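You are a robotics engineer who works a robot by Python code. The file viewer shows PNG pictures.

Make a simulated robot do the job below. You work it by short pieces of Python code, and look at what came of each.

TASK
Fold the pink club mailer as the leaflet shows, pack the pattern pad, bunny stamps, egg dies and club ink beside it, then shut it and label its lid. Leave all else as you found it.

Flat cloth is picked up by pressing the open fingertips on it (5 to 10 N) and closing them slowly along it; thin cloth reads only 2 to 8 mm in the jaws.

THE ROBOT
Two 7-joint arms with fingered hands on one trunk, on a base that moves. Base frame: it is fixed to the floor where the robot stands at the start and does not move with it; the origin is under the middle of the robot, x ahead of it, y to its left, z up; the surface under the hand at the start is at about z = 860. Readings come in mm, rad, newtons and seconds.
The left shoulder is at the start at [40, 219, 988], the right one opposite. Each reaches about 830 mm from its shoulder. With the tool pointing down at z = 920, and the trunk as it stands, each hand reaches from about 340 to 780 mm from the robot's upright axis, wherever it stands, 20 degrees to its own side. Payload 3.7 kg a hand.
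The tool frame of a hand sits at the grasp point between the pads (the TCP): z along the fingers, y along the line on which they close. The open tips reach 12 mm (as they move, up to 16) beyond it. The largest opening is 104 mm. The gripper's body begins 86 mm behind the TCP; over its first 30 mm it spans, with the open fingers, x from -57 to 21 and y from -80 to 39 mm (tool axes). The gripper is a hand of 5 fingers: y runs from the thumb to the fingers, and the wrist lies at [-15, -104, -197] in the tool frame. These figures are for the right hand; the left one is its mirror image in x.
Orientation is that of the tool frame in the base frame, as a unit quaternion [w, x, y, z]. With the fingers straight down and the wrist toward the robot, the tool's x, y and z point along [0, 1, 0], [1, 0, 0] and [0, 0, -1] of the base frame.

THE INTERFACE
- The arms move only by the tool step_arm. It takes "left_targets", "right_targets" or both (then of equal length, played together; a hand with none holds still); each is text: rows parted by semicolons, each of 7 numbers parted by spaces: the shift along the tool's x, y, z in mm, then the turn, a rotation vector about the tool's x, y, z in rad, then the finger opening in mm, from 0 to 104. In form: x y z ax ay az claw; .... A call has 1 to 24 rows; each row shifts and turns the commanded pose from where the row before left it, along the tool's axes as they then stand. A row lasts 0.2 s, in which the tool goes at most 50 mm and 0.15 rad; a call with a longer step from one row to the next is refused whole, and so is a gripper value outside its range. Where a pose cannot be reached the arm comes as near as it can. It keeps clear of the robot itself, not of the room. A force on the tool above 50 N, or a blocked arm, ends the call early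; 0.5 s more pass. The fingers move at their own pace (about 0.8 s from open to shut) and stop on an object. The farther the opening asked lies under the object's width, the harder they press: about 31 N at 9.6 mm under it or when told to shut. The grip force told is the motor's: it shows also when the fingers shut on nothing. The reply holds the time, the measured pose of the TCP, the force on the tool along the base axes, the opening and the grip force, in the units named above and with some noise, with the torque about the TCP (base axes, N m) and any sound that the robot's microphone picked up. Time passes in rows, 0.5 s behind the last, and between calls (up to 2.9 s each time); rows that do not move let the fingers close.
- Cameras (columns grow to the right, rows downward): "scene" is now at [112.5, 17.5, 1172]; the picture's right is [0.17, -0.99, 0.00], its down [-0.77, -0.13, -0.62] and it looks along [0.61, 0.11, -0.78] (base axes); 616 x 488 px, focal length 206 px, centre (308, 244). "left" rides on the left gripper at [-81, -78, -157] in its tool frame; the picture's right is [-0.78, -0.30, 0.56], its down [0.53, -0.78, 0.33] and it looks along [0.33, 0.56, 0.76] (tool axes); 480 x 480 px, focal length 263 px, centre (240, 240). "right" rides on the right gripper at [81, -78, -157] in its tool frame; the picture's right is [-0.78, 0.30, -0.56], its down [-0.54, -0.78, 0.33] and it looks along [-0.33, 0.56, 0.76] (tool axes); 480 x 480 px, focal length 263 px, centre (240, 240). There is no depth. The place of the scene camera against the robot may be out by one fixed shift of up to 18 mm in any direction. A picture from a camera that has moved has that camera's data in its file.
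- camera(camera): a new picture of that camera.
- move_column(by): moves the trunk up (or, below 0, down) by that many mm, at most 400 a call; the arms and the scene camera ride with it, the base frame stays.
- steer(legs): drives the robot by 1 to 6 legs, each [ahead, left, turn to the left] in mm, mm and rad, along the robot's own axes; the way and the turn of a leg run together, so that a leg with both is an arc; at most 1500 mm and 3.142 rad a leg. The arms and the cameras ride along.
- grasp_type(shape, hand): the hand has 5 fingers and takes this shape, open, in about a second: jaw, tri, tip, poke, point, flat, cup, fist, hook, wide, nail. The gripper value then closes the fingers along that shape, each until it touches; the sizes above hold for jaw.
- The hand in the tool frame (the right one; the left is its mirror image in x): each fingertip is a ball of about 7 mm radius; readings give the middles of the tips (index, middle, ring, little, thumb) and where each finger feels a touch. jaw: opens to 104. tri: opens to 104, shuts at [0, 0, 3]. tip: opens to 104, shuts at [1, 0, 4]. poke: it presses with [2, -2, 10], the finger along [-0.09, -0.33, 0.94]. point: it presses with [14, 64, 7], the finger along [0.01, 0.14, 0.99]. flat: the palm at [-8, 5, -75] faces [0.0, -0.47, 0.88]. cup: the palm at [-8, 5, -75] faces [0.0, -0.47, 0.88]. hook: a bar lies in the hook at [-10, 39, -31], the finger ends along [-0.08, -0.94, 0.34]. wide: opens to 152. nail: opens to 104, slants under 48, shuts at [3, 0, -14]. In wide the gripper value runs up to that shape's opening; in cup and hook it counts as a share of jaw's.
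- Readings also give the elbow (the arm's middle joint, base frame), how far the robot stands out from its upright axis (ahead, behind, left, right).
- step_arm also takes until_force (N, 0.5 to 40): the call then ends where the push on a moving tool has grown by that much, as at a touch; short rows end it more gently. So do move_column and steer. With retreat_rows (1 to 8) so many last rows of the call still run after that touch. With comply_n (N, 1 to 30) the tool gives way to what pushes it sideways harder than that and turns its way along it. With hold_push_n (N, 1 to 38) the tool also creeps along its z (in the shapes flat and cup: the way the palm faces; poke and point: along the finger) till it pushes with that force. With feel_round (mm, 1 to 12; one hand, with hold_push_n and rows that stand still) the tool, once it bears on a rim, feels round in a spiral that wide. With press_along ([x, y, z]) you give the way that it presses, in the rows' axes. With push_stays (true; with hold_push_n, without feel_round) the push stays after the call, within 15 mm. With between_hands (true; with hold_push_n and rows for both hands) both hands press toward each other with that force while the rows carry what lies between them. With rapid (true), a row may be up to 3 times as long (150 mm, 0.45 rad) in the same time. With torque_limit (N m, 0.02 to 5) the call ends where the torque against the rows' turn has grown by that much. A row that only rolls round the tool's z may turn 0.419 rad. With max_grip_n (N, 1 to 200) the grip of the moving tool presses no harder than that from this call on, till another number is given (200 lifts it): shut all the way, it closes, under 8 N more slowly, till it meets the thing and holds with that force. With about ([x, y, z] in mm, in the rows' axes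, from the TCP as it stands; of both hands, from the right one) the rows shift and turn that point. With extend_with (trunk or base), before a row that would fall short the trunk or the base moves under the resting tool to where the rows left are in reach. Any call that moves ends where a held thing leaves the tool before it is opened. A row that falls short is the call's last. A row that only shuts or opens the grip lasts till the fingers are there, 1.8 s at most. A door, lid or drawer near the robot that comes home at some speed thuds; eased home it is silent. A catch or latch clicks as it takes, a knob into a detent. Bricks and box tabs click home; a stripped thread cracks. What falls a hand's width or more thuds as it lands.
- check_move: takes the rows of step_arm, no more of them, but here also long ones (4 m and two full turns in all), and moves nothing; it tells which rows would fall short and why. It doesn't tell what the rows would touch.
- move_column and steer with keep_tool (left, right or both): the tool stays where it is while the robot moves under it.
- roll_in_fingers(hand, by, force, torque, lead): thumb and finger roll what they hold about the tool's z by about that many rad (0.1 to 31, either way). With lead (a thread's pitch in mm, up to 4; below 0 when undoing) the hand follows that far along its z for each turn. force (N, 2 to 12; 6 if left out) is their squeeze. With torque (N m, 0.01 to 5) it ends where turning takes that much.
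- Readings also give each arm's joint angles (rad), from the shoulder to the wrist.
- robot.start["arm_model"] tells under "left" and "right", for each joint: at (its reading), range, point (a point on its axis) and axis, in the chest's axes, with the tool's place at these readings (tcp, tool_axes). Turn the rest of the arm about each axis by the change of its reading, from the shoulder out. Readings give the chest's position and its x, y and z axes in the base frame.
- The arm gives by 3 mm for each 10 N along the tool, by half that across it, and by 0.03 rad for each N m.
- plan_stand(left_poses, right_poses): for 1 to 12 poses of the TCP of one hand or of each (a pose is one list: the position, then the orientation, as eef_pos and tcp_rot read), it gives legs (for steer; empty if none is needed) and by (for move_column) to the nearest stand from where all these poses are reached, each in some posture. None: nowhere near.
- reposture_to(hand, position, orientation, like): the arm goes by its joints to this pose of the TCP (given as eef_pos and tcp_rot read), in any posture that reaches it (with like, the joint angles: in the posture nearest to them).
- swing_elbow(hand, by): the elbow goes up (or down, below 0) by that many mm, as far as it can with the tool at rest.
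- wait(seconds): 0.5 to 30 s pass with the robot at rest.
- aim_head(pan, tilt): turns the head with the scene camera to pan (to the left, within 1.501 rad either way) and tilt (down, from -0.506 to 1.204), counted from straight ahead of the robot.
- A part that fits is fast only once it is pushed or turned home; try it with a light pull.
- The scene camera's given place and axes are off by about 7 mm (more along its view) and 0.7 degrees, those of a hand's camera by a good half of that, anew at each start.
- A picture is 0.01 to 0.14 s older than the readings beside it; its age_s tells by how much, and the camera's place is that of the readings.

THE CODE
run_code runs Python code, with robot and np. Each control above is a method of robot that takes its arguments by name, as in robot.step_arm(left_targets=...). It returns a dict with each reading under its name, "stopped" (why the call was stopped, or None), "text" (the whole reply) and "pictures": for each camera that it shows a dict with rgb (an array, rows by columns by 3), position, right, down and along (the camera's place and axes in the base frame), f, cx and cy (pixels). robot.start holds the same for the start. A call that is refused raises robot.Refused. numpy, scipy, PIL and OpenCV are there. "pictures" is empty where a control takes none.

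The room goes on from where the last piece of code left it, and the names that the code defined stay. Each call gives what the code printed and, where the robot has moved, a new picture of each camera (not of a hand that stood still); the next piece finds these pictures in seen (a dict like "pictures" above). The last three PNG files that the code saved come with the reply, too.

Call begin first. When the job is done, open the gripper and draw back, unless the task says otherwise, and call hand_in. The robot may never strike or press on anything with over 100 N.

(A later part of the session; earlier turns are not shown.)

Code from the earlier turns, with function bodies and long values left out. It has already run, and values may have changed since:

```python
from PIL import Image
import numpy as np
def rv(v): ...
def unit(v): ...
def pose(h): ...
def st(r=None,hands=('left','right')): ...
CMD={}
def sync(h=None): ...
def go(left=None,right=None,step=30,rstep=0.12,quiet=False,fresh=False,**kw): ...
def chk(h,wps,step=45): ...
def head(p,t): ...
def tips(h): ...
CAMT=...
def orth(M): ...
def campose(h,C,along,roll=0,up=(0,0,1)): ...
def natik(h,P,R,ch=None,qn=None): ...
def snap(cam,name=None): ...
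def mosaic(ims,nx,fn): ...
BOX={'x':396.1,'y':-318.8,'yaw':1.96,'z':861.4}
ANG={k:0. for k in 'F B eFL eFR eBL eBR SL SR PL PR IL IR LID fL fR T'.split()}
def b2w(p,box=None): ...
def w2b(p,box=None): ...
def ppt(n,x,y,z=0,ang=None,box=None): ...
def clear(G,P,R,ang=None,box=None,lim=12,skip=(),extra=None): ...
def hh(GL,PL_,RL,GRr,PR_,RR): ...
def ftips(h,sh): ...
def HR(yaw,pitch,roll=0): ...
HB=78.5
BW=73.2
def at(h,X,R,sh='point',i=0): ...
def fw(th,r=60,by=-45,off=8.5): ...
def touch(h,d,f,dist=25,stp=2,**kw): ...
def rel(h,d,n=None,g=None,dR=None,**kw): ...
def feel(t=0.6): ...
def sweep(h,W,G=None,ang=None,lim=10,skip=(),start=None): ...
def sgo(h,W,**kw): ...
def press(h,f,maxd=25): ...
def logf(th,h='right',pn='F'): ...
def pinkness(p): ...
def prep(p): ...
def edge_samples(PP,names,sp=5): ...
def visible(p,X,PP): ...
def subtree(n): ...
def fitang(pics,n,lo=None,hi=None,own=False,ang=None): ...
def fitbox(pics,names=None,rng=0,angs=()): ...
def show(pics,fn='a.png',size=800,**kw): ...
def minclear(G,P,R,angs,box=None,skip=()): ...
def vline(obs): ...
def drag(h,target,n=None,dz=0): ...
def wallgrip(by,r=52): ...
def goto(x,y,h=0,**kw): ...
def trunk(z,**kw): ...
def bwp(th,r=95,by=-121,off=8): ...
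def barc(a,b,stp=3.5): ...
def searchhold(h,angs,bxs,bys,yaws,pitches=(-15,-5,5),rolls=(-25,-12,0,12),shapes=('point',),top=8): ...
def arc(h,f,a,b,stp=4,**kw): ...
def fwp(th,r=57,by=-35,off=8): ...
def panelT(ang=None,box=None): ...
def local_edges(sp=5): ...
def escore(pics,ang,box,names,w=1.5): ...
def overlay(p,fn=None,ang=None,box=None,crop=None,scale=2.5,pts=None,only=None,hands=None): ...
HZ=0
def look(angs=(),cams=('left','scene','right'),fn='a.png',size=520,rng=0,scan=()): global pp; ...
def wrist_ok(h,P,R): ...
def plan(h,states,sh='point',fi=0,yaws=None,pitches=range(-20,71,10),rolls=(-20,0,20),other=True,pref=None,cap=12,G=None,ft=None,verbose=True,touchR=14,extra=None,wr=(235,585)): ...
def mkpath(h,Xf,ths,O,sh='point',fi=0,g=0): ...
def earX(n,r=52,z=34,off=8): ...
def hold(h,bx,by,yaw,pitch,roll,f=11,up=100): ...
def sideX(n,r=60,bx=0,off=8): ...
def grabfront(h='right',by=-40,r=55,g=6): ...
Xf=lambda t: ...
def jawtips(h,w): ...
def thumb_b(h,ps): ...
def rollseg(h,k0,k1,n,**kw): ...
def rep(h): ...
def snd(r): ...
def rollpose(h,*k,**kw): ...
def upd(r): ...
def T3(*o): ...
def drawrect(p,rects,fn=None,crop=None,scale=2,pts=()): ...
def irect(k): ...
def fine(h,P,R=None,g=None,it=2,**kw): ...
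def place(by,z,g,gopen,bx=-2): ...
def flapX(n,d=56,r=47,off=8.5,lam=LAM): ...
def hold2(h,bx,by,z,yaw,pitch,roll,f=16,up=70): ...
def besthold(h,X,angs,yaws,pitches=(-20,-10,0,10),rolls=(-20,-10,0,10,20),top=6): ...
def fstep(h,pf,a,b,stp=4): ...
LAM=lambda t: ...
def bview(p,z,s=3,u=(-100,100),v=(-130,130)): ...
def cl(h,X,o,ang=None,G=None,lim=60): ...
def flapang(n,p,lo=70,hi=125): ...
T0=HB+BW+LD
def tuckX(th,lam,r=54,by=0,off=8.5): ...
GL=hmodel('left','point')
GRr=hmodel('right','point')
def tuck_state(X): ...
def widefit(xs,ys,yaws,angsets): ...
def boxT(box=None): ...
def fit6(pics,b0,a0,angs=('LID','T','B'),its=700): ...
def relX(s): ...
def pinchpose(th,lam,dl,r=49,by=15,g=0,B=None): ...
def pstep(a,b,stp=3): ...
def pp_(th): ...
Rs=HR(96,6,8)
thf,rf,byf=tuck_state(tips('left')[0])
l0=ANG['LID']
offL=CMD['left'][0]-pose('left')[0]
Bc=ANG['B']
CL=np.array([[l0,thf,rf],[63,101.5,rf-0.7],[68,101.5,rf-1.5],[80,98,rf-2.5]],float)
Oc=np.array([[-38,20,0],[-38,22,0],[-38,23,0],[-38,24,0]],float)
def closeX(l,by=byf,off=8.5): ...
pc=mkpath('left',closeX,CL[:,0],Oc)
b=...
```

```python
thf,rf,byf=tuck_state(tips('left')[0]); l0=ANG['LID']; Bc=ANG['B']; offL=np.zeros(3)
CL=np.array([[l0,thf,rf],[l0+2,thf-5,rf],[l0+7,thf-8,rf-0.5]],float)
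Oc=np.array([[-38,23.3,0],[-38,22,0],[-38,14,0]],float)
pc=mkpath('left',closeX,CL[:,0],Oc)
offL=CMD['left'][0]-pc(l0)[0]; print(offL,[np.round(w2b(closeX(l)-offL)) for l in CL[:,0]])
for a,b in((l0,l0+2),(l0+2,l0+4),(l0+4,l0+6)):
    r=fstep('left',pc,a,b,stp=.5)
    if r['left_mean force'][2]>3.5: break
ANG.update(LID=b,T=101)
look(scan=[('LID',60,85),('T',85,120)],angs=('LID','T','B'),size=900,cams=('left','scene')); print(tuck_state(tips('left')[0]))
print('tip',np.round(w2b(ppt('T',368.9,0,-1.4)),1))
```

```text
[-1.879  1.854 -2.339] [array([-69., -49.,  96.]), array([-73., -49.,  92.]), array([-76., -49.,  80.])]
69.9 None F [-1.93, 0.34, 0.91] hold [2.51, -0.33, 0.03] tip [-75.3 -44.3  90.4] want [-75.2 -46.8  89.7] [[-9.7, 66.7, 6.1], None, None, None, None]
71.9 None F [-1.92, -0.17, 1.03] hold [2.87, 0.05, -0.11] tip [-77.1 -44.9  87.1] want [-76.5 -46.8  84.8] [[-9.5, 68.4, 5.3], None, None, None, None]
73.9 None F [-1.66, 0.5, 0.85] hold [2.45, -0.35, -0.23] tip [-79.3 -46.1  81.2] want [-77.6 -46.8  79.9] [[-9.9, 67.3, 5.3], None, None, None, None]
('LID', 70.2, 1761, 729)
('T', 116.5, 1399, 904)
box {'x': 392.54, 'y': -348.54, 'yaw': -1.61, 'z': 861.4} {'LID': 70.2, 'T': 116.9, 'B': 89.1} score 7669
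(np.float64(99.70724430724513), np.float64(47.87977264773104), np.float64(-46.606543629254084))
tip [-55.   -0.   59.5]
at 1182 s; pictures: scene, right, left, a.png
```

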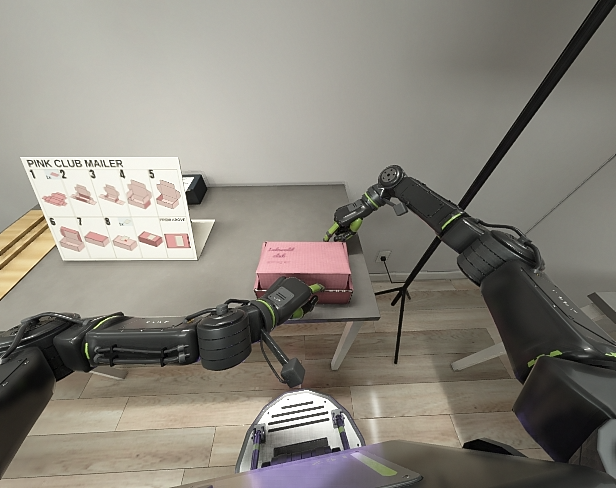

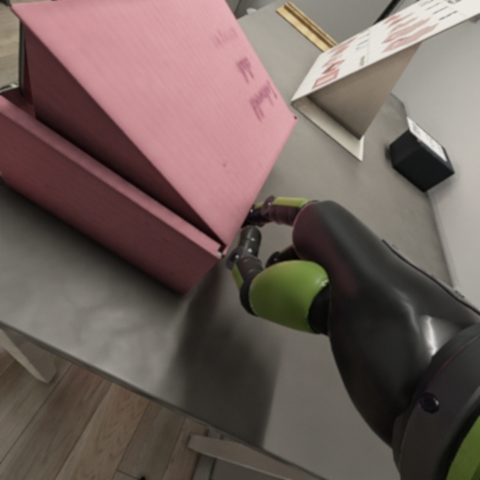

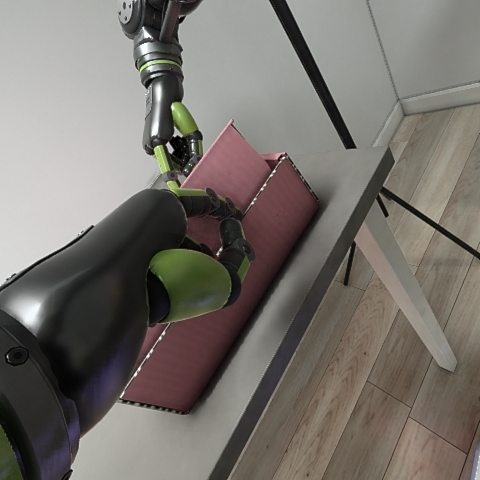

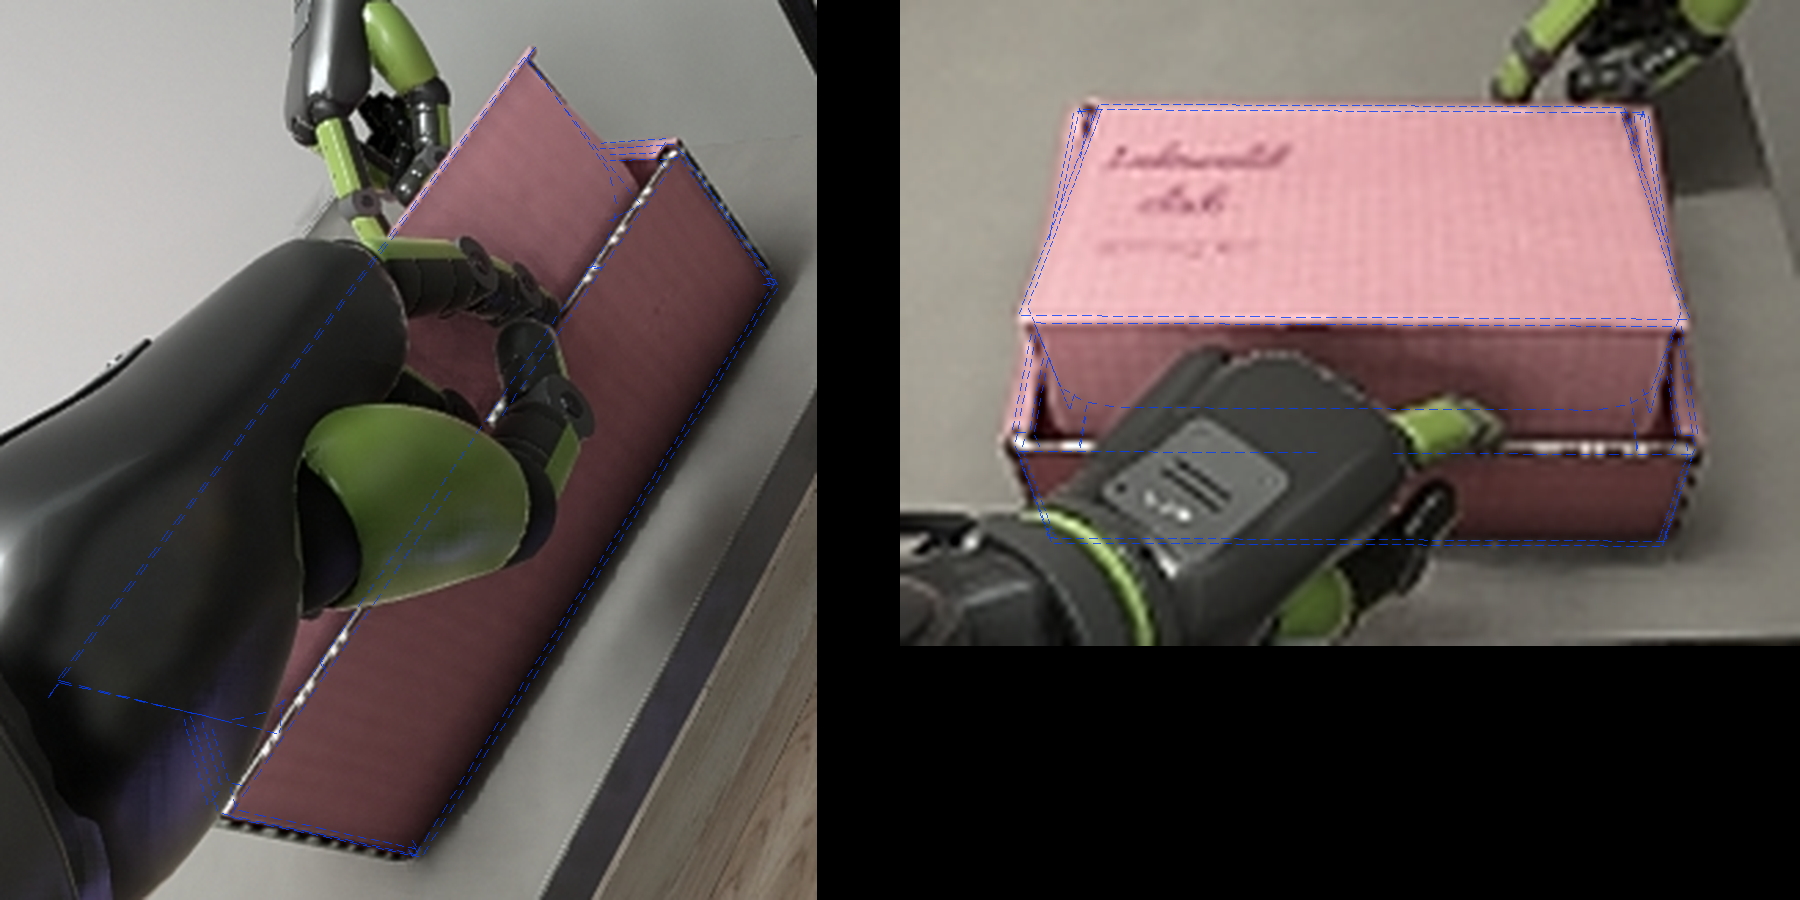

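```python
ANG.update(T=100,LID=70.2,B=88.8); BOX.update(x=392.4,y=-348.6,yaw=-1.6)
tr=w2b(tips('right')[0]); print('right tip',np.round(tr,1))
ftR=ftips('right','point')[0]
cmd_tip=w2b(CMD['right'][0]+CMD['right'][1]@ftR); print('cmd tip',np.round(cmd_tip,1))
Hh=w2b(ppt('LID',HB+BW,0,HZ)); print('hinge',np.round(Hh,1))
by_=cmd_tip[1]; Rs2=HR(90,4,6)
def lidX(d,lam,pen=0,by=by_): return ppt('LID',HB+BW+d,by,-8.4+pen,{'LID':lam})
W=[(*at('right',b2w([cmd_tip[0],by_,Hh[2]-2]),Rs),0,4)]
for a in (20,45,69): W.append((*at('right',b2w([Hh[0]+7.6*np.cos(np.radians(a)),by_,Hh[2]+7.6*np.sin(np.radians(a))]),Rs),0,1))
W+=[(*at('right',lidX(25,70.2,2.5),Rs),0,3),(*at('right',lidX(60,73,2),Rs2),0,4),(*at('right',lidX(85,77,1),Rs2),0,4),(*at('right',lidX(90,80,0),Rs2),0,4)]
print([np.round(w2b(w[0]+w[1]@ftR)) for w in W])
print(chk('right',W)); print(clear(GRr,*W[-1][:2],ang={'LID':80},lim=15),clear(GRr,*W[4][:2],lim=15),hh(GL,*pose('left'),GRr,*W[-1][:2]))
```

```text
right tip [ 88.8 -60.4  52.8]
cmd tip [ 85.7 -60.5  52.7]
hinge [80.  -0.  73.2]
[array([ 86., -61.,  71.]), array([ 87., -61.,  76.]), array([ 85., -61.,  79.]), array([ 83., -61.,  80.]), array([ 59., -61.,  88.]), array([ 25., -61.,  98.]), array([ -1., -61., 101.]), array([ -7., -61.,  99.])]
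every row is in reach
right fingertips at the last pose, as now bent (base frame): [[383.0, -412.0, 960.0], [413.0, -484.0, 1010.0], [428.0, -488.0, 1014.0], [441.0, -488.0, 1016.0], [382.0, -445.0, 985.0]]
{'index-LID': -0.1, 'thumb-LID': 13.1, 'thumb-fR': 13.1} {'index-LID': -2.6, 'thumb-LID': 10.5, 'thumb-fR': 10.5} 61.6
at 1182 s; pictures: scene
```

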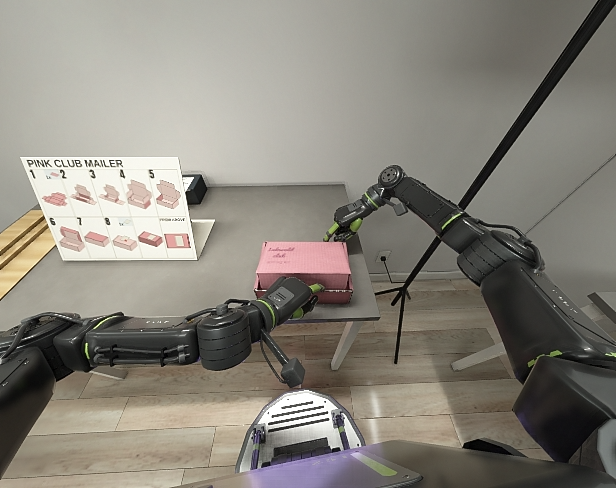

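```python
r=go(right=W+[W[-1][:3]+(3,)])
ANG.update(LID=80,T=95)
look(scan=[('LID',60,95)],angs=('LID','B'),size=640); print(np.round(w2b(tips('right')[0]),1),np.round(w2b(tips('left')[0]),1))
```

```text
t 1187.9 stopped: None
  right [399.3, -470.9, 955.5] z [-0.11  0.08 -0.99] y [0.01 1.   0.08] F [1.1, -1.3, 3.0] w 0.2 g 0.1 point
     q [1.016, 0.958, -1.021, 1.682, 1.873, -1.26, -0.848] elb [203.0, -773.5, 1120.6]
  * left_mean force [-1.77, 0.01, -0.06]
  * left_touch [[-11.4, 70.7, 4.5], None, None, None, None]
  * right_mean force [1.84, -0.6, 2.47]
  * right_touch [[13.8, 61.1, 5.6], None, None, None, None]
  * right joints allow a turn about the tool's z of [3.316, -2.443]
  ! right off by [1.8 1.1 1.3] 0.009
('LID', 80.2, 4228, 1602)
box {'x': 392.5, 'y': -350.11, 'yaw': -2.31, 'z': 861.4} {'LID': 80.7, 'B': 88.0} score 13027
[ -4.1 -58.4  99.4] [-77.2 -46.8  83.5]
at 1188 s; pictures: scene, right, left, a.png
```

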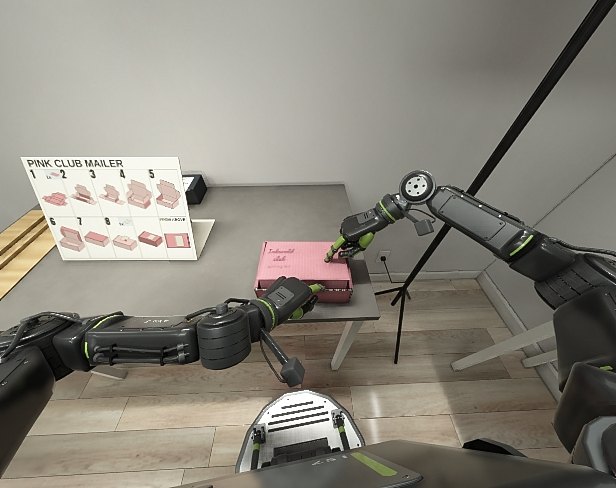

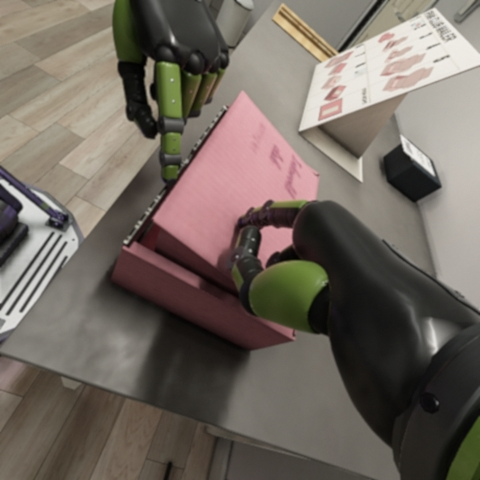

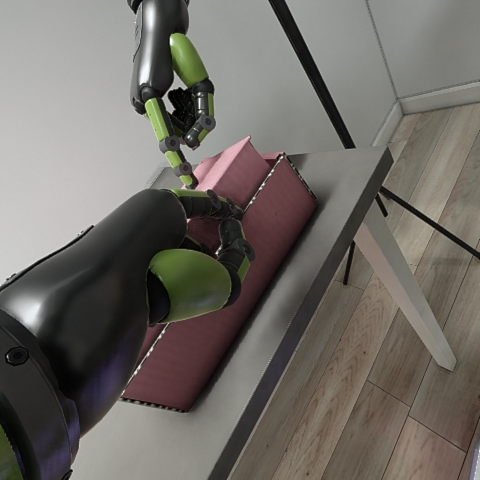

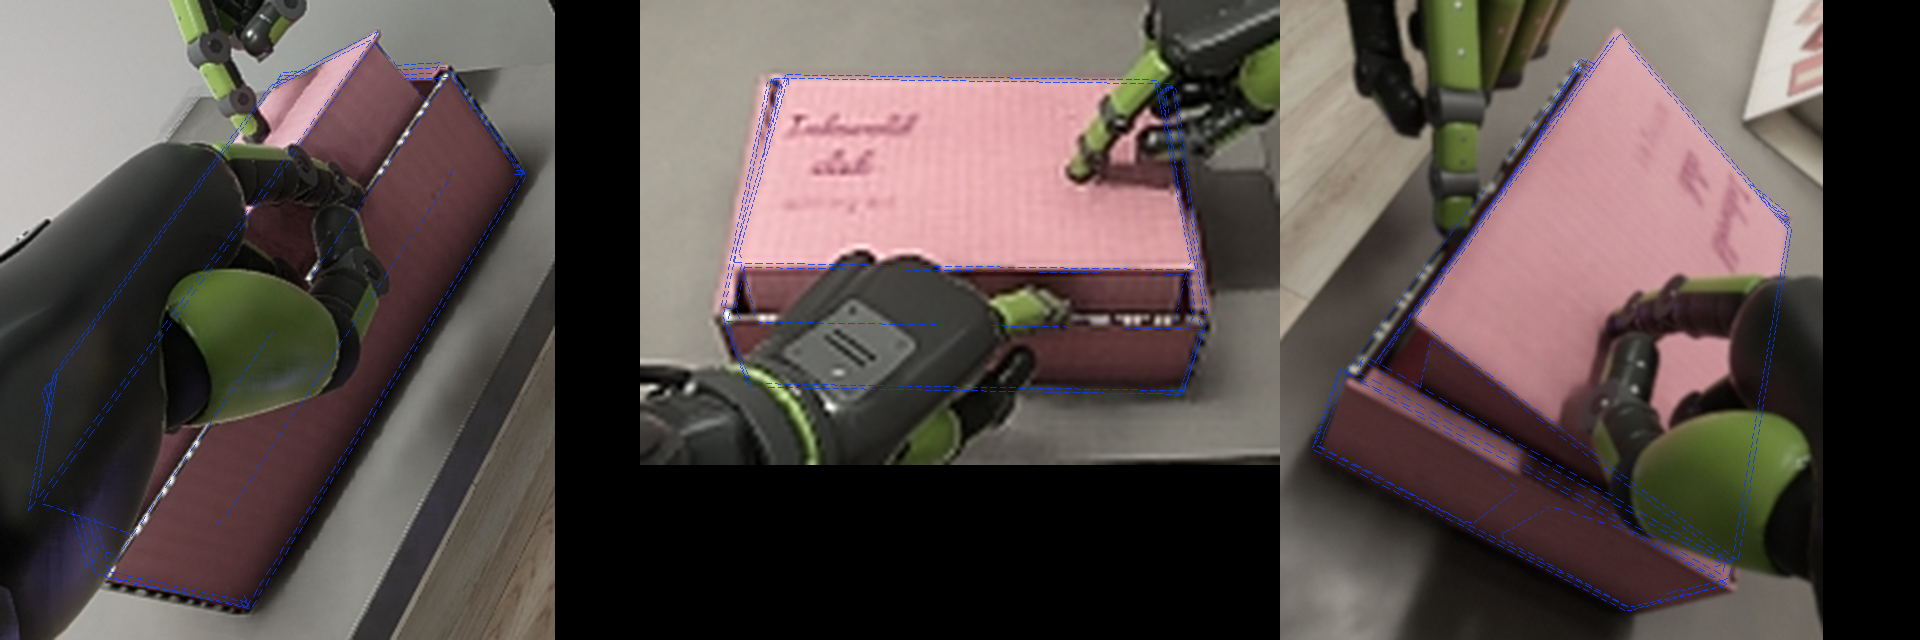

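```python
P,R=CMD['left']
Wl=[(P+[-12,0,3],R,0,3),(*at('left',b2w([-110,40,130]),HR(-45,10,0)),0),(*at('left',b2w([-70,150,150]),HR(-55,5,0)),0)]
print(chk('left',Wl)[:60],sweep('left',Wl[1:],lim=20,start=Wl[0][:2]) )
go(left=Wl,quiet=True)
BOX.update(x=392.5,y=-349.2,yaw=-1.9)
offR=np.array([-1.,-0.5,-1.])
def rp(l): return (*at('right',lidX(np.interp(l,[80,90],[90,104]),l,0,by=-60)+offR,Rs2),0)
for a,b in((80.5,84),(84,87),(87,89),(89,90.5),(90.5,92),(92,93.5),(93.5,95)):
    r=fstep('right',rp,a,b,stp=.7)
    if r['right_mean force'][2]>6: break
ANG.update(LID=91,T=88)
look(scan=[('LID',80,100)],angs=('LID','B'),size=640)
```

```text
left hand would fall short: row 4 (row 4: joint 4 at its end {'index-F': 11.8, 'index-LID': 18.0, 'index-T': 14.4}
  ! left off by [ -49.7 -135.6  -35.2] 0.237
  ! right off by [2.4 1.1 1.1] 0.008
84 None F [1.11, 0.12, 1.41] hold [-0.01, 0.34, -0.1] tip [-10.7 -59.2  96. ] want [-13.4 -60.5  93.8] [[14.8, 61.2, 5.9], None, None, None, None]
  ! right off by [2.8 1.3 0.3] 0.006
87 None F [0.78, -0.09, 1.51] hold [0.36, 0.0, 0.06] tip [-16.  -60.1  88.4] want [-18.6 -60.5  89.2] [[14.2, 61.8, 6.3], None, None, None, None]
  ! right off by [ 3.2  2.6 -0.4] 0.006
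89 None F [0.78, 0.28, 1.5] hold [-0.13, 0.29, -0.11] tip [-18.  -58.4  86.4] want [-21.9 -60.5  85.9] [[12.9, 61.9, 5.5], None, None, None, None]
90.5 None F [0.4, -0.29, 1.09] hold [0.22, 0.05, 0.21] tip [-22.  -59.9  83.9] want [-23.7 -60.5  83.3] [[13.6, 63.5, 6.9], None, None, None, None]
92 None F [-0.16, 0.44, 1.35] hold [0.26, -0.19, -0.22] tip [-21.8 -61.3  79.7] want [-23.9 -60.5  80.6] [[12.5, 62.2, 6.6], None, None, None, None]
  ! right off by [2.2 1.2 0.3] 0.007
93.5 None F [0.55, -0.13, 1.89] hold [0.07, -0.09, 0.12] tip [-22.3 -60.   76.8] want [-24.1 -60.5  77.8] [[13.8, 62.1, 6.5], None, None, None, None]
95 None F [0.43, -0.11, 2.76] hold [-0.31, -0.02, 0.13] tip [-22.5 -60.6  76.2] want [-24.2 -60.5  75.1] [[13.2, 62.9, 4.8], None, None, None, None]
('LID', 93.6, 4422, 1968)
box {'x': 395.17, 'y': -351.59, 'yaw': -1.8, 'z': 861.4} {'LID': 91.1, 'B': 90.8} score 15749
at 1201 s; pictures: scene, right, left, a.png
```

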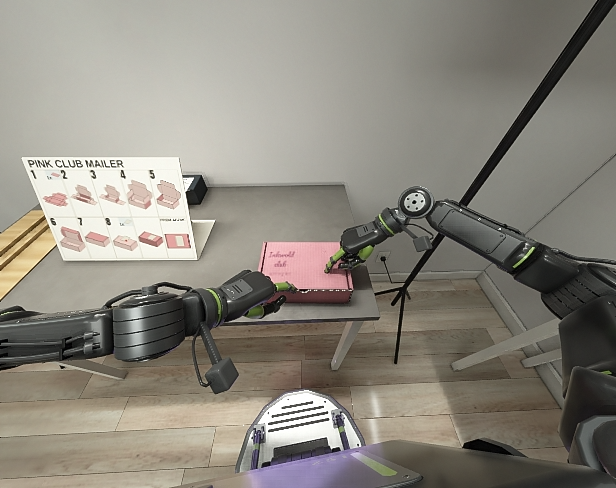

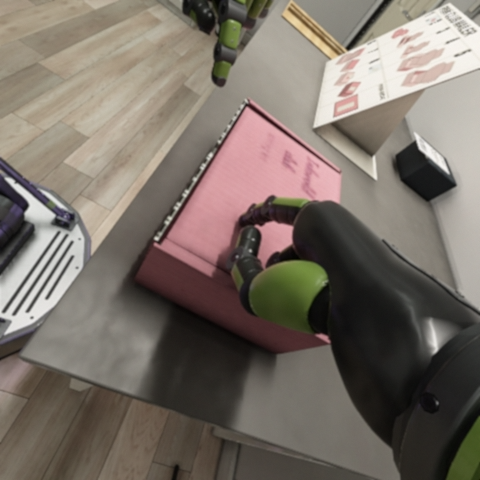

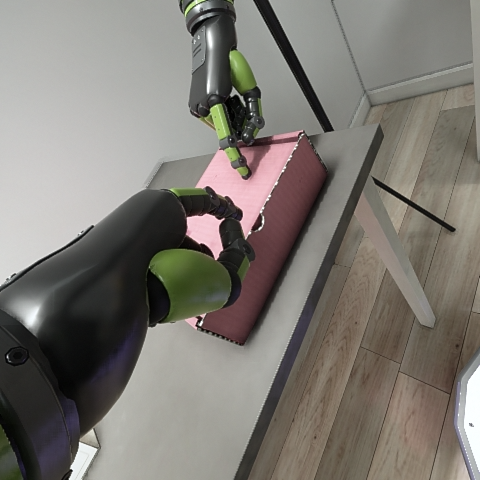

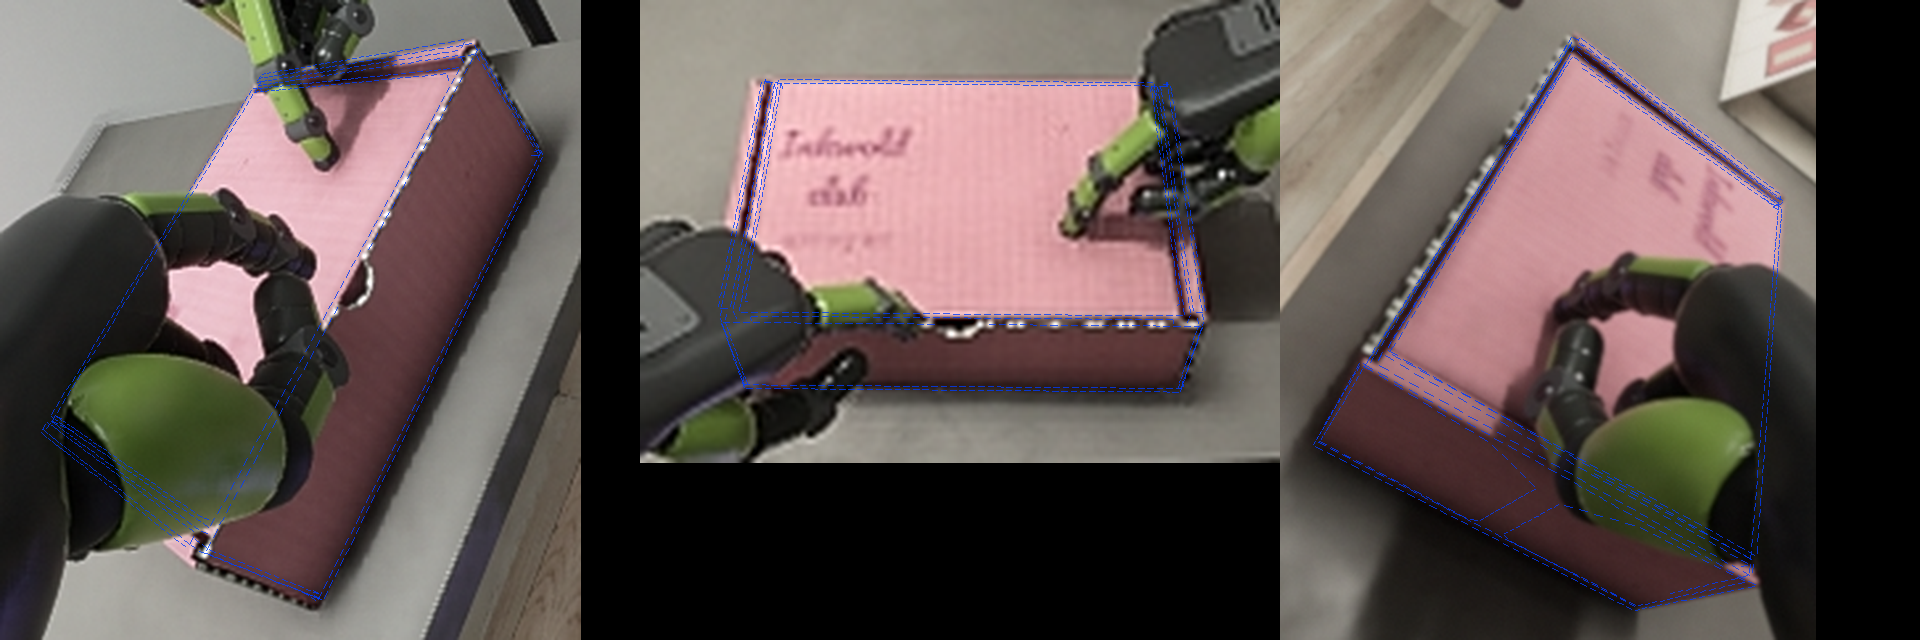

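```python
sync('left'); st()
for i in range(4):
    r=go(right=[(CMD['right'][0]+[0,0,-1.5],Rs2,0,1),(CMD['right'][0]+[0,0,-1.5],Rs2,0,3)],quiet=True); print(r['right_mean force'],np.round(w2b(tips('right')[0]),1))
    if r['right_mean force'][2]>6.5: break
r=upd(robot.wait(seconds=5)); print(r['right_mean force'])
for i in range(8):
    r=go(right=[(CMD['right'][0]+[0,0,2.5],Rs2,0,2),(CMD['right'][0]+[0,0,2.5],Rs2,0,3)],quiet=True); print(r['right_mean force'],np.round(w2b(tips('right')[0]),1),r.get('right_touch'))
    if not r.get('right_touch'): break
ANG.update(B=88.5,LID=90); BOX.update(x=392.5,y=-349.2,yaw=-1.9)
look(scan=[('LID',75,100)],angs=('LID',),size=640)
```

```text
t 1200.9 stopped: None
  left [254.1, -273.4, 970.3] z [ 0.15 -0.14 -0.98] y [ 0.72 -0.67  0.2 ] F [-0.8, 0.1, 0.3] w 96.0 g 0.0 point
     q [1.093, 0.791, -1.419, 2.513, 0.585, -1.141, 0.894] elb [136.0, 122.0, 1106.3]
  right [381.5, -472.3, 930.2] z [-0.11  0.08 -0.99] y [0.01 1.   0.08] F [-0.3, -0.6, 2.2] w 96.3 g 0.0 point
     q [0.944, 0.99, -1.028, 1.737, 1.85, -1.197, -0.864] elb [188.8, -779.1, 1107.7]
  * left_mean force [-0.31, -0.02, 0.13]
  * right_mean force [0.43, -0.11, 2.76]
  * right_touch [[13.2, 62.9, 4.8], None, None, None, None]
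  * right joints allow a turn about the tool's z of [3.316, -2.443]
  ! right off by [ 3.1 -0.9  2.9] 0.014
[0.02, -1.28, 5.76] [-23.9 -59.1  77.2]
  ! right off by [ 3.  -0.4  3.9] 0.019
[-0.35, -2.39, 7.58] [-24.1 -58.7  76.9]
[-0.55, -1.3, 8.3]
  ! right off by [2.5 3.  1.9] 0.014
[-0.53, 0.8, 5.66] [-24.5 -56.8  77.3] [[12.4, 62.3, 4.7], None, None, None, None]
[-0.44, 0.92, 2.39] [-23.9 -59.4  77. ] [[11.9, 61.2, 4.7], None, None, None, None]
  ! right off by [ 2.8  0.4 -0.6] 0.005
[-0.12, 0.34, 1.26] [-24.5 -59.4  77.7] [[12.5, 60.6, 6.8], None, None, None, None]
  ! right off by [ 2.1  1.2 -0.8] 0.002
[0.01, -0.22, 0.11] [-25.  -57.5  80.9] None
('LID', 92.6, 4198, 2243)
box {'x': 394.59, 'y': -351.42, 'yaw': -2.42, 'z': 861.4} {'LID': 93.2} score 14690
at 1213 s; pictures: scene, right, a.png
```

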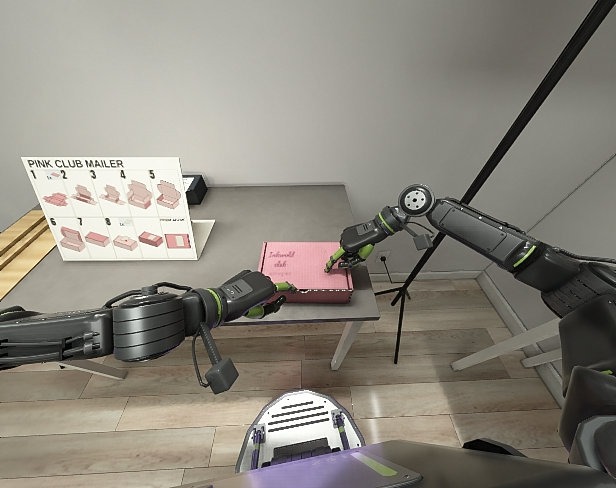

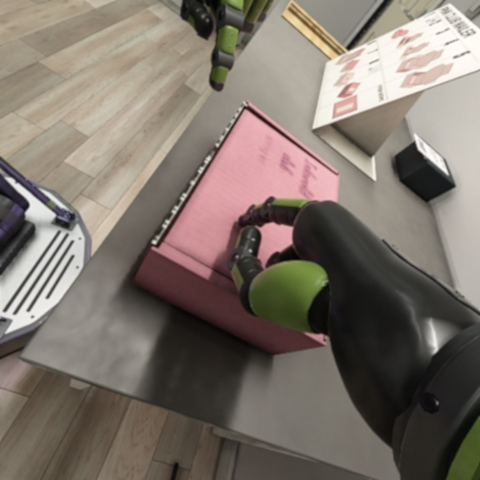

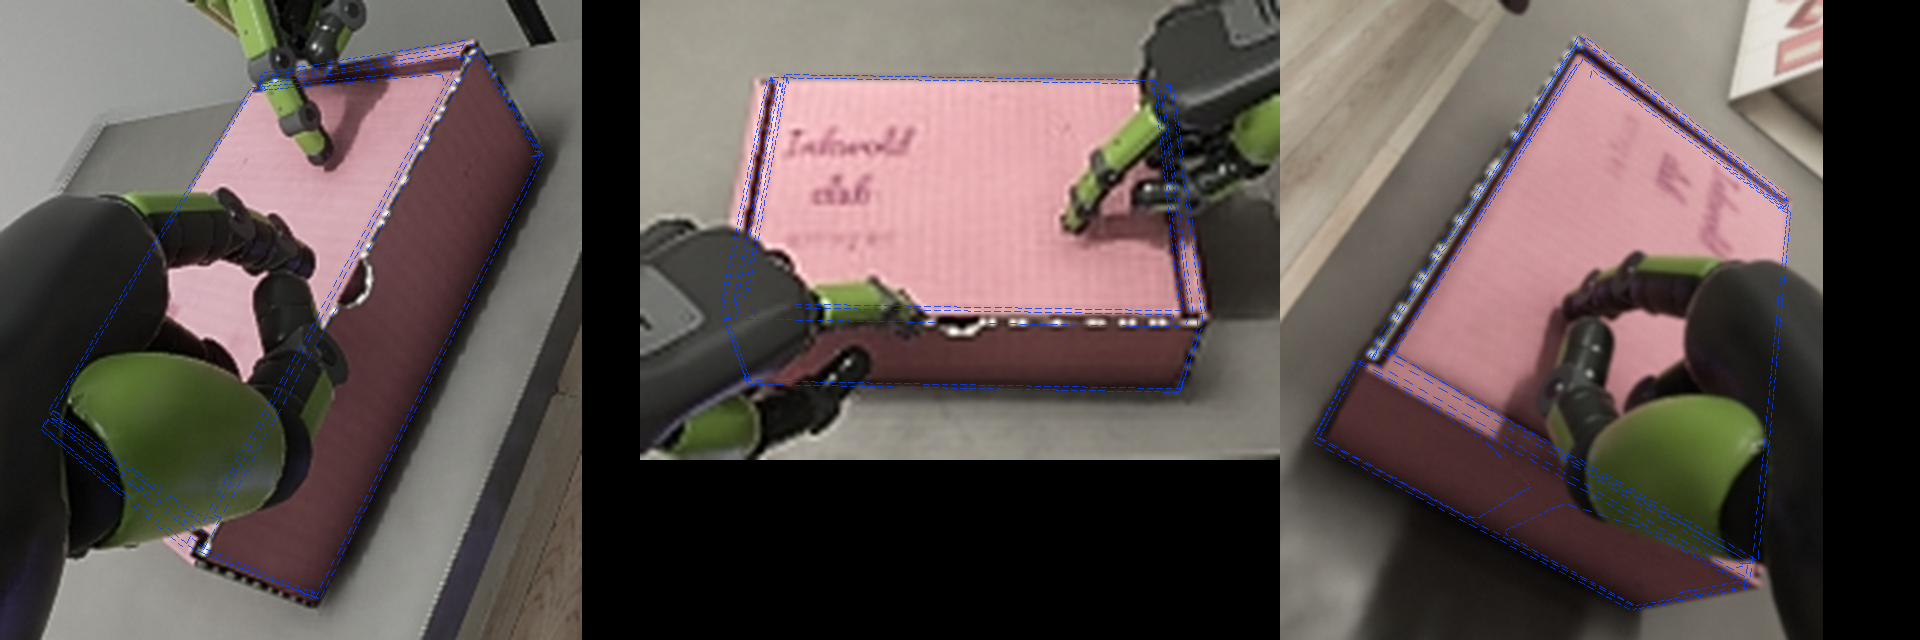

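```python
sgo('right',[(CMD['right'][0]+[0,0,50],Rs2,0,3),(*at('right',b2w([0,-190,170]),HR(60,5,0)),0)],quiet=True)
goto(-190,-335,0)
sync()
W=[(np.array([260,-215,1040.]),HR(-35,10,0),0),(np.array([300,-170,1080.]),HR(-35,5,0),0)]
t=chk('left',W); print(t[:120],sweep('left',W,lim=30))
if t.startswith('every'): go(left=W)
upd(robot.wait(seconds=15))
head(0.25,0.6)
look(scan=[('LID',75,100)],angs=('LID',),size=640)
```

```text
base [-191.4, -324.3, -0.004] None
every row is in reach
left fingertips at the last pose, as now bent (base frame): [[343.0, -215.0, 1086.0], [295.0, -154 {}
t 1218.7 stopped: None
  left [299.0, -167.2, 1080.9] z [ 0.07 -0.05 -1.  ] y [ 0.82 -0.57  0.09] F [1.0, -0.5, 0.2] w 96.0 g 0.1 point
     q [1.456, 0.983, -1.215, 2.009, 1.325, -1.157, 0.436] elb [43.4, 148.2, 1189.6]
  * left joints allow a turn about the tool's z of [3.142, -2.618]
  ! left off by [-1.   2.8  0.9] 0.002
('LID', 95.0, 3351, 2062)
box {'x': 393.27, 'y': -351.58, 'yaw': -1.55, 'z': 861.4} {'LID': 95.1} score 15338
at 1235 s; pictures: scene, right, left, a.png
```

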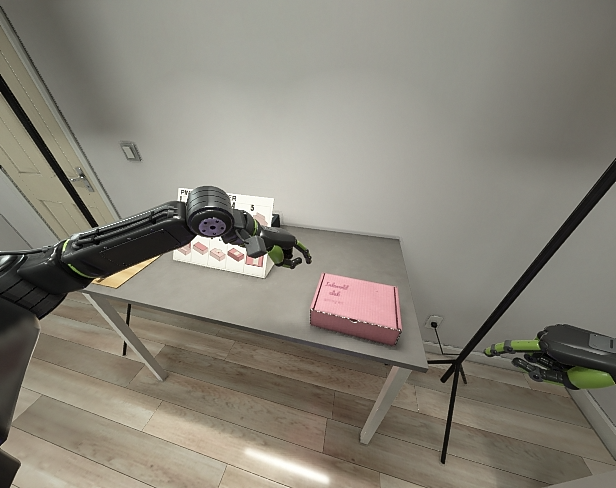

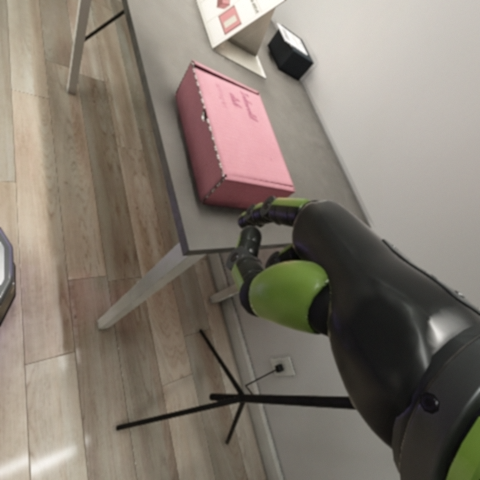

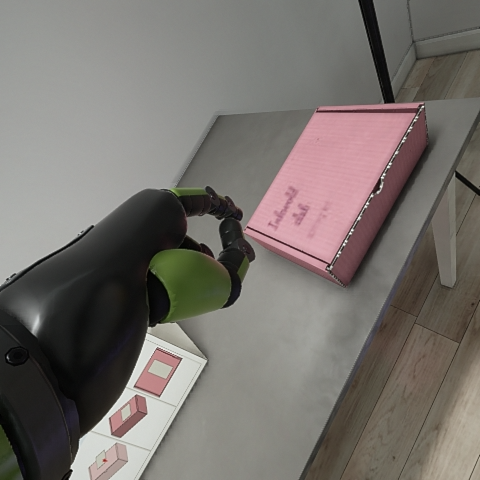

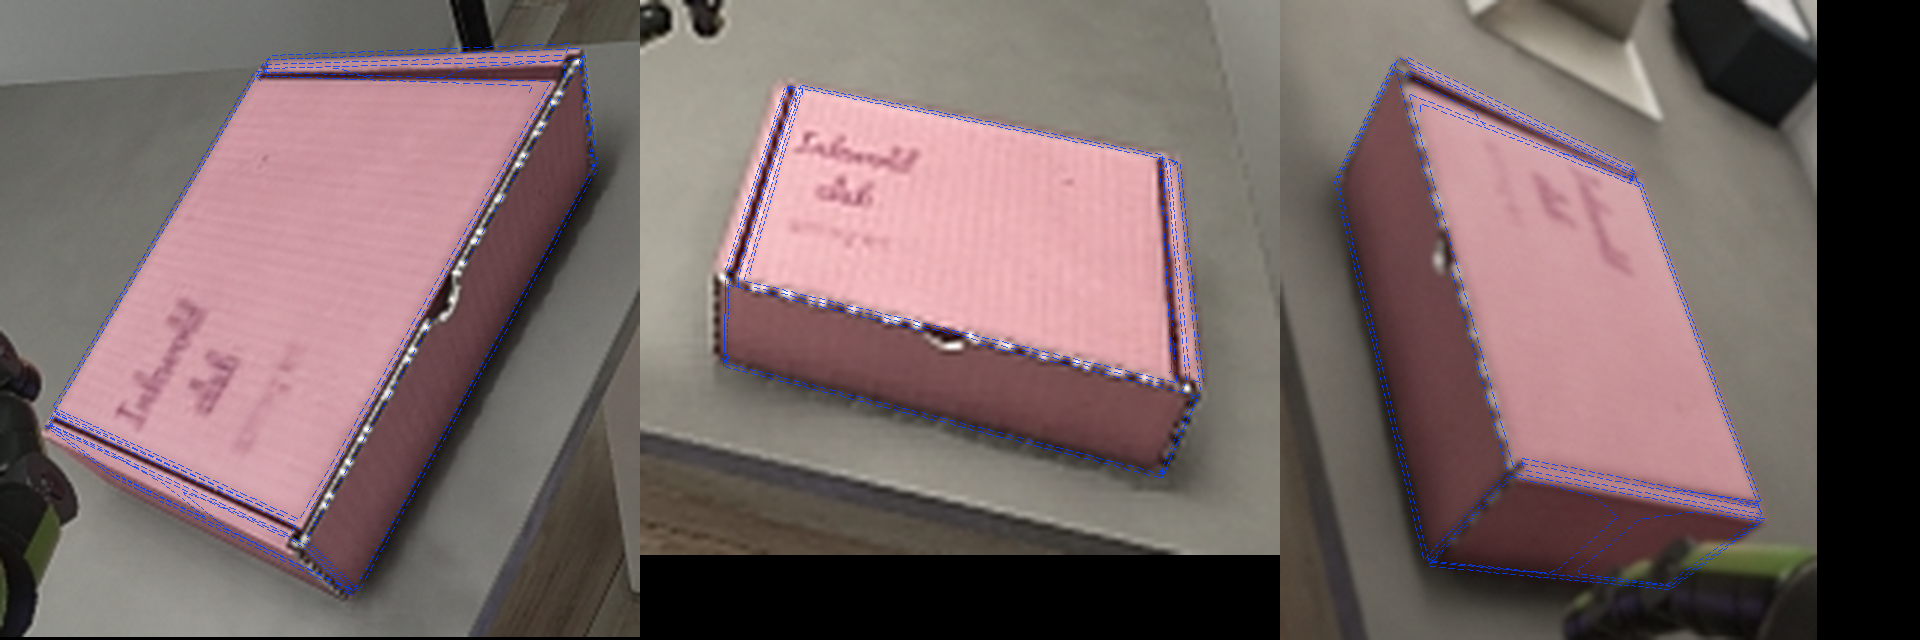

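```python
goto(-60,-480,0.25)
sync()
tgt=np.array([780,140,930.])
cands=[]
for C in ([480,-260,1200],[520,-300,1150]):
  for roll in range(-180,180,30):
    P,R=campose('left',np.array(C,float),tgt-np.array(C),roll); q=natik('left',P,R); c=clear(GL,P,R,lim=60)
    if q[1]<1 and not c: print(C,roll,np.round(P),np.round(R[:,2],2),np.round(R[:,1],2),q[3],np.round(q[0],2))
st()
```

```text
base [-40.7, -459.4, 0.25] None
[480, -260, 1200] -120 [ 609. -137. 1126.] [0.6  0.78 0.21] [-0.31  0.46 -0.83] 0.2 [ 1.51 -0.2  -1.66  0.46  0.39 -1.64 -2.03]
[480, -260, 1200] -60 [ 600. -151. 1095.] [ 0.94  0.32 -0.09] [-0.33  0.93 -0.15] 0.27 [ 0.81 -0.14 -0.5   1.25 -1.01 -1.39  2.72]
[480, -260, 1200] -30 [ 587. -149. 1084.] [ 0.92  0.14 -0.37] [-0.07  0.98  0.2 ] 0.46 [ 0.76  0.06 -0.58  1.5  -0.73 -1.37  2.15]
[480, -260, 1200] 0 [ 571. -140. 1079.] [ 0.75  0.08 -0.65] [0.28 0.86 0.42] 0.59 [ 0.79  0.19 -0.57  1.64 -0.43 -1.38  1.56]
[480, -260, 1200] 30 [ 558. -128. 1083.] [ 0.49  0.13 -0.86] [0.63 0.62 0.46] 0.54 [ 1.13  0.49 -0.95  1.64  0.12 -1.47  1.33]
[480, -260, 1200] 60 [ 551. -116. 1093.] [ 0.21  0.3  -0.93] [0.9  0.32 0.3 ] 0.59 [ 1.49  0.55 -1.32  1.51  0.58 -1.42  0.97]
[480, -260, 1200] 90 [ 552. -106. 1109.] [-0.02  0.52 -0.85] [ 1.    0.04 -0.  ] 0.59 [ 1.69  0.43 -1.51  1.26  0.87 -1.42  0.44]
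[480, -260, 1200] 120 [ 560. -102. 1124.] [-0.14  0.76 -0.64] [ 0.91 -0.15 -0.38] 0.53 [ 1.76  0.22 -1.62  0.93  1.01 -1.48 -0.14]
[480, -260, 1200] 150 [ 574. -104. 1136.] [-0.11  0.93 -0.35] [ 0.66 -0.2  -0.73] 0.35 [ 1.72 -0.05 -1.59  0.49  0.91 -1.54 -0.76]
[520, -300, 1150] -30 [ 619. -169. 1048.] [ 0.91  0.27 -0.31] [-0.19  0.95  0.26] 0.36 [ 0.85 -0.04 -0.71  1.14 -0.91 -1.37  2.45]
[520, -300, 1150] 0 [ 603. -162. 1043.] [ 0.77  0.21 -0.61] [0.16 0.85 0.49] 0.52 [ 0.86  0.12 -0.77  1.38 -0.62 -1.38  1.84]
[520, -300, 1150] 30 [ 588. -152. 1047.] [ 0.51  0.25 -0.82] [0.54 0.65 0.53] 0.57 [ 0.94  0.2  -0.76  1.46 -0.32 -1.43  1.24]
[520, -300, 1150] 60 [ 579. -141. 1058.] [ 0.22  0.39 -0.9 ] [0.84 0.39 0.37] 0.55 [ 1.45  0.38 -1.41  1.36  0.4  -1.46  1.12]
[520, -300, 1150] 90 [ 578. -132. 1074.] [-0.04  0.58 -0.81] [0.99 0.15 0.05] 0.56 [ 1.61  0.26 -1.54  1.11  0.7  -1.45  0.58]
[520, -300, 1150] 120 [ 585. -129. 1090.] [-0.19  0.78 -0.59] [ 0.94 -0.02 -0.34] 0.42 [ 1.64  0.02 -1.54  0.66  0.78 -1.48 -0.07]
t 1237.2 stopped: None
  left [391.3, -186.6, 1081.4] z [ 0.09 -0.03 -1.  ] y [ 0.93 -0.35  0.09] F [0.4, 0.5, -0.9] w 96.0 g 0.1 point
     q [1.456, 0.981, -1.215, 2.012, 1.321, -1.159, 0.442] elb [66.3, 53.6, 1190.8]
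  right [423.5, -672.6, 1025.3] z [ 0.03  0.08 -1.  ] y [0.38 0.92 0.09] F [0.6, 0.6, -0.6] w 96.1 g 0.0 point
     q [0.935, 1.564, -0.909, 2.016, 1.963, -0.956, -0.592] elb [151.9, -965.6, 1206.2]
at 1237 s; pictures: scene, right, left
```

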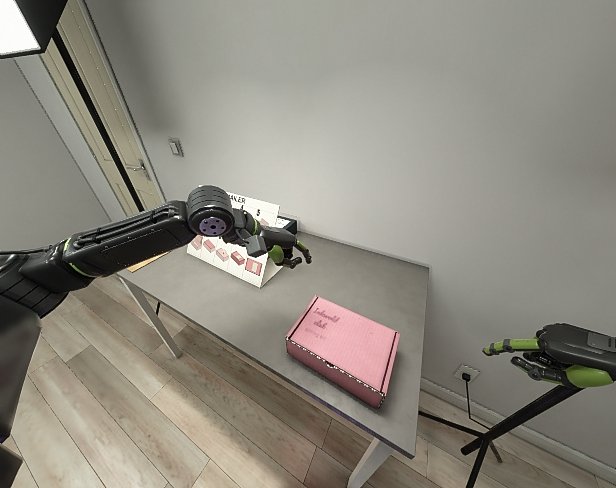

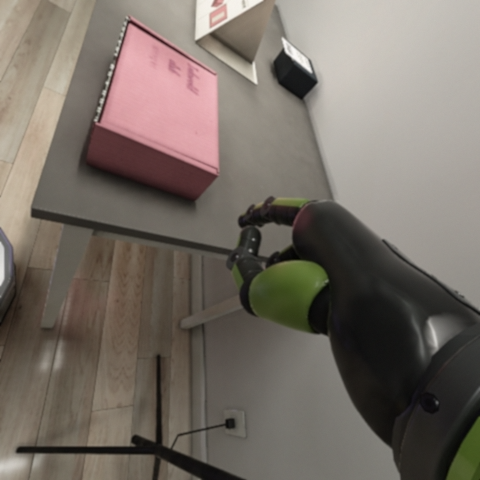

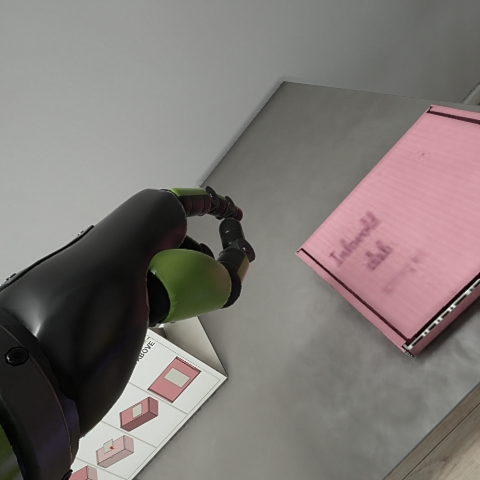

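```python
def camlook(h,C,tgt,roll,uv=(320,150)):
    C=np.array(C,float); P,R=campose(h,C,np.array(tgt)-C,roll); M=R@orth(CAMT[h][1])
    d=unit([uv[0]-240,uv[1]-240,263]); ax=np.cross(d,[0,0,1]); Q=rv(unit(ax)*np.arcsin(np.linalg.norm(ax)))
    M2=M@Q; R2=M2@orth(CAMT[h][1]).T; return C-R2@CAMT[h][0],R2
LB=[]
for C,roll in(([560,-230,1230],45),([600,-270,1080],30)):
    P,R=camlook('left',C,tgt,roll,(320,170)); W=[(P,R,0)]
    t=chk('left',W); c=sweep('left',W,lim=60); print(np.round(P),t[:150],c)
    if t.startswith('every') and min(list(c.values())+[99])>25:
        sync('left'); go(left=W,quiet=True); LB.append(snap('left'))
LB.append(snap('scene'))
mosaic([Image.fromarray(p['rgb']).resize((960,960),Image.LANCZOS) for p in LB[:-1]],2,'a.png')
```

```text
[ 544.  -74. 1117.] every row is in reach
left fingertips at the last pose, as now bent (base frame): [[592.0, -34.0, 1131.0], [531.0, -92.0, 1170.0], [516.0, -87.0, 1176 {'index-leaf': 24.2}
[ 581. -103.  985.] every row is in reach
left fingertips at the last pose, as now bent (base frame): [[610.0, -58.0, 1018.0], [557.0, -133.0, 1028.0], [540.0, -133.0, 10 {'index-leaf': 58.9}
  ! left off by [ 2.   1.7 -1.3] 0.005
at 1240 s; pictures: scene, left, a.png
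```

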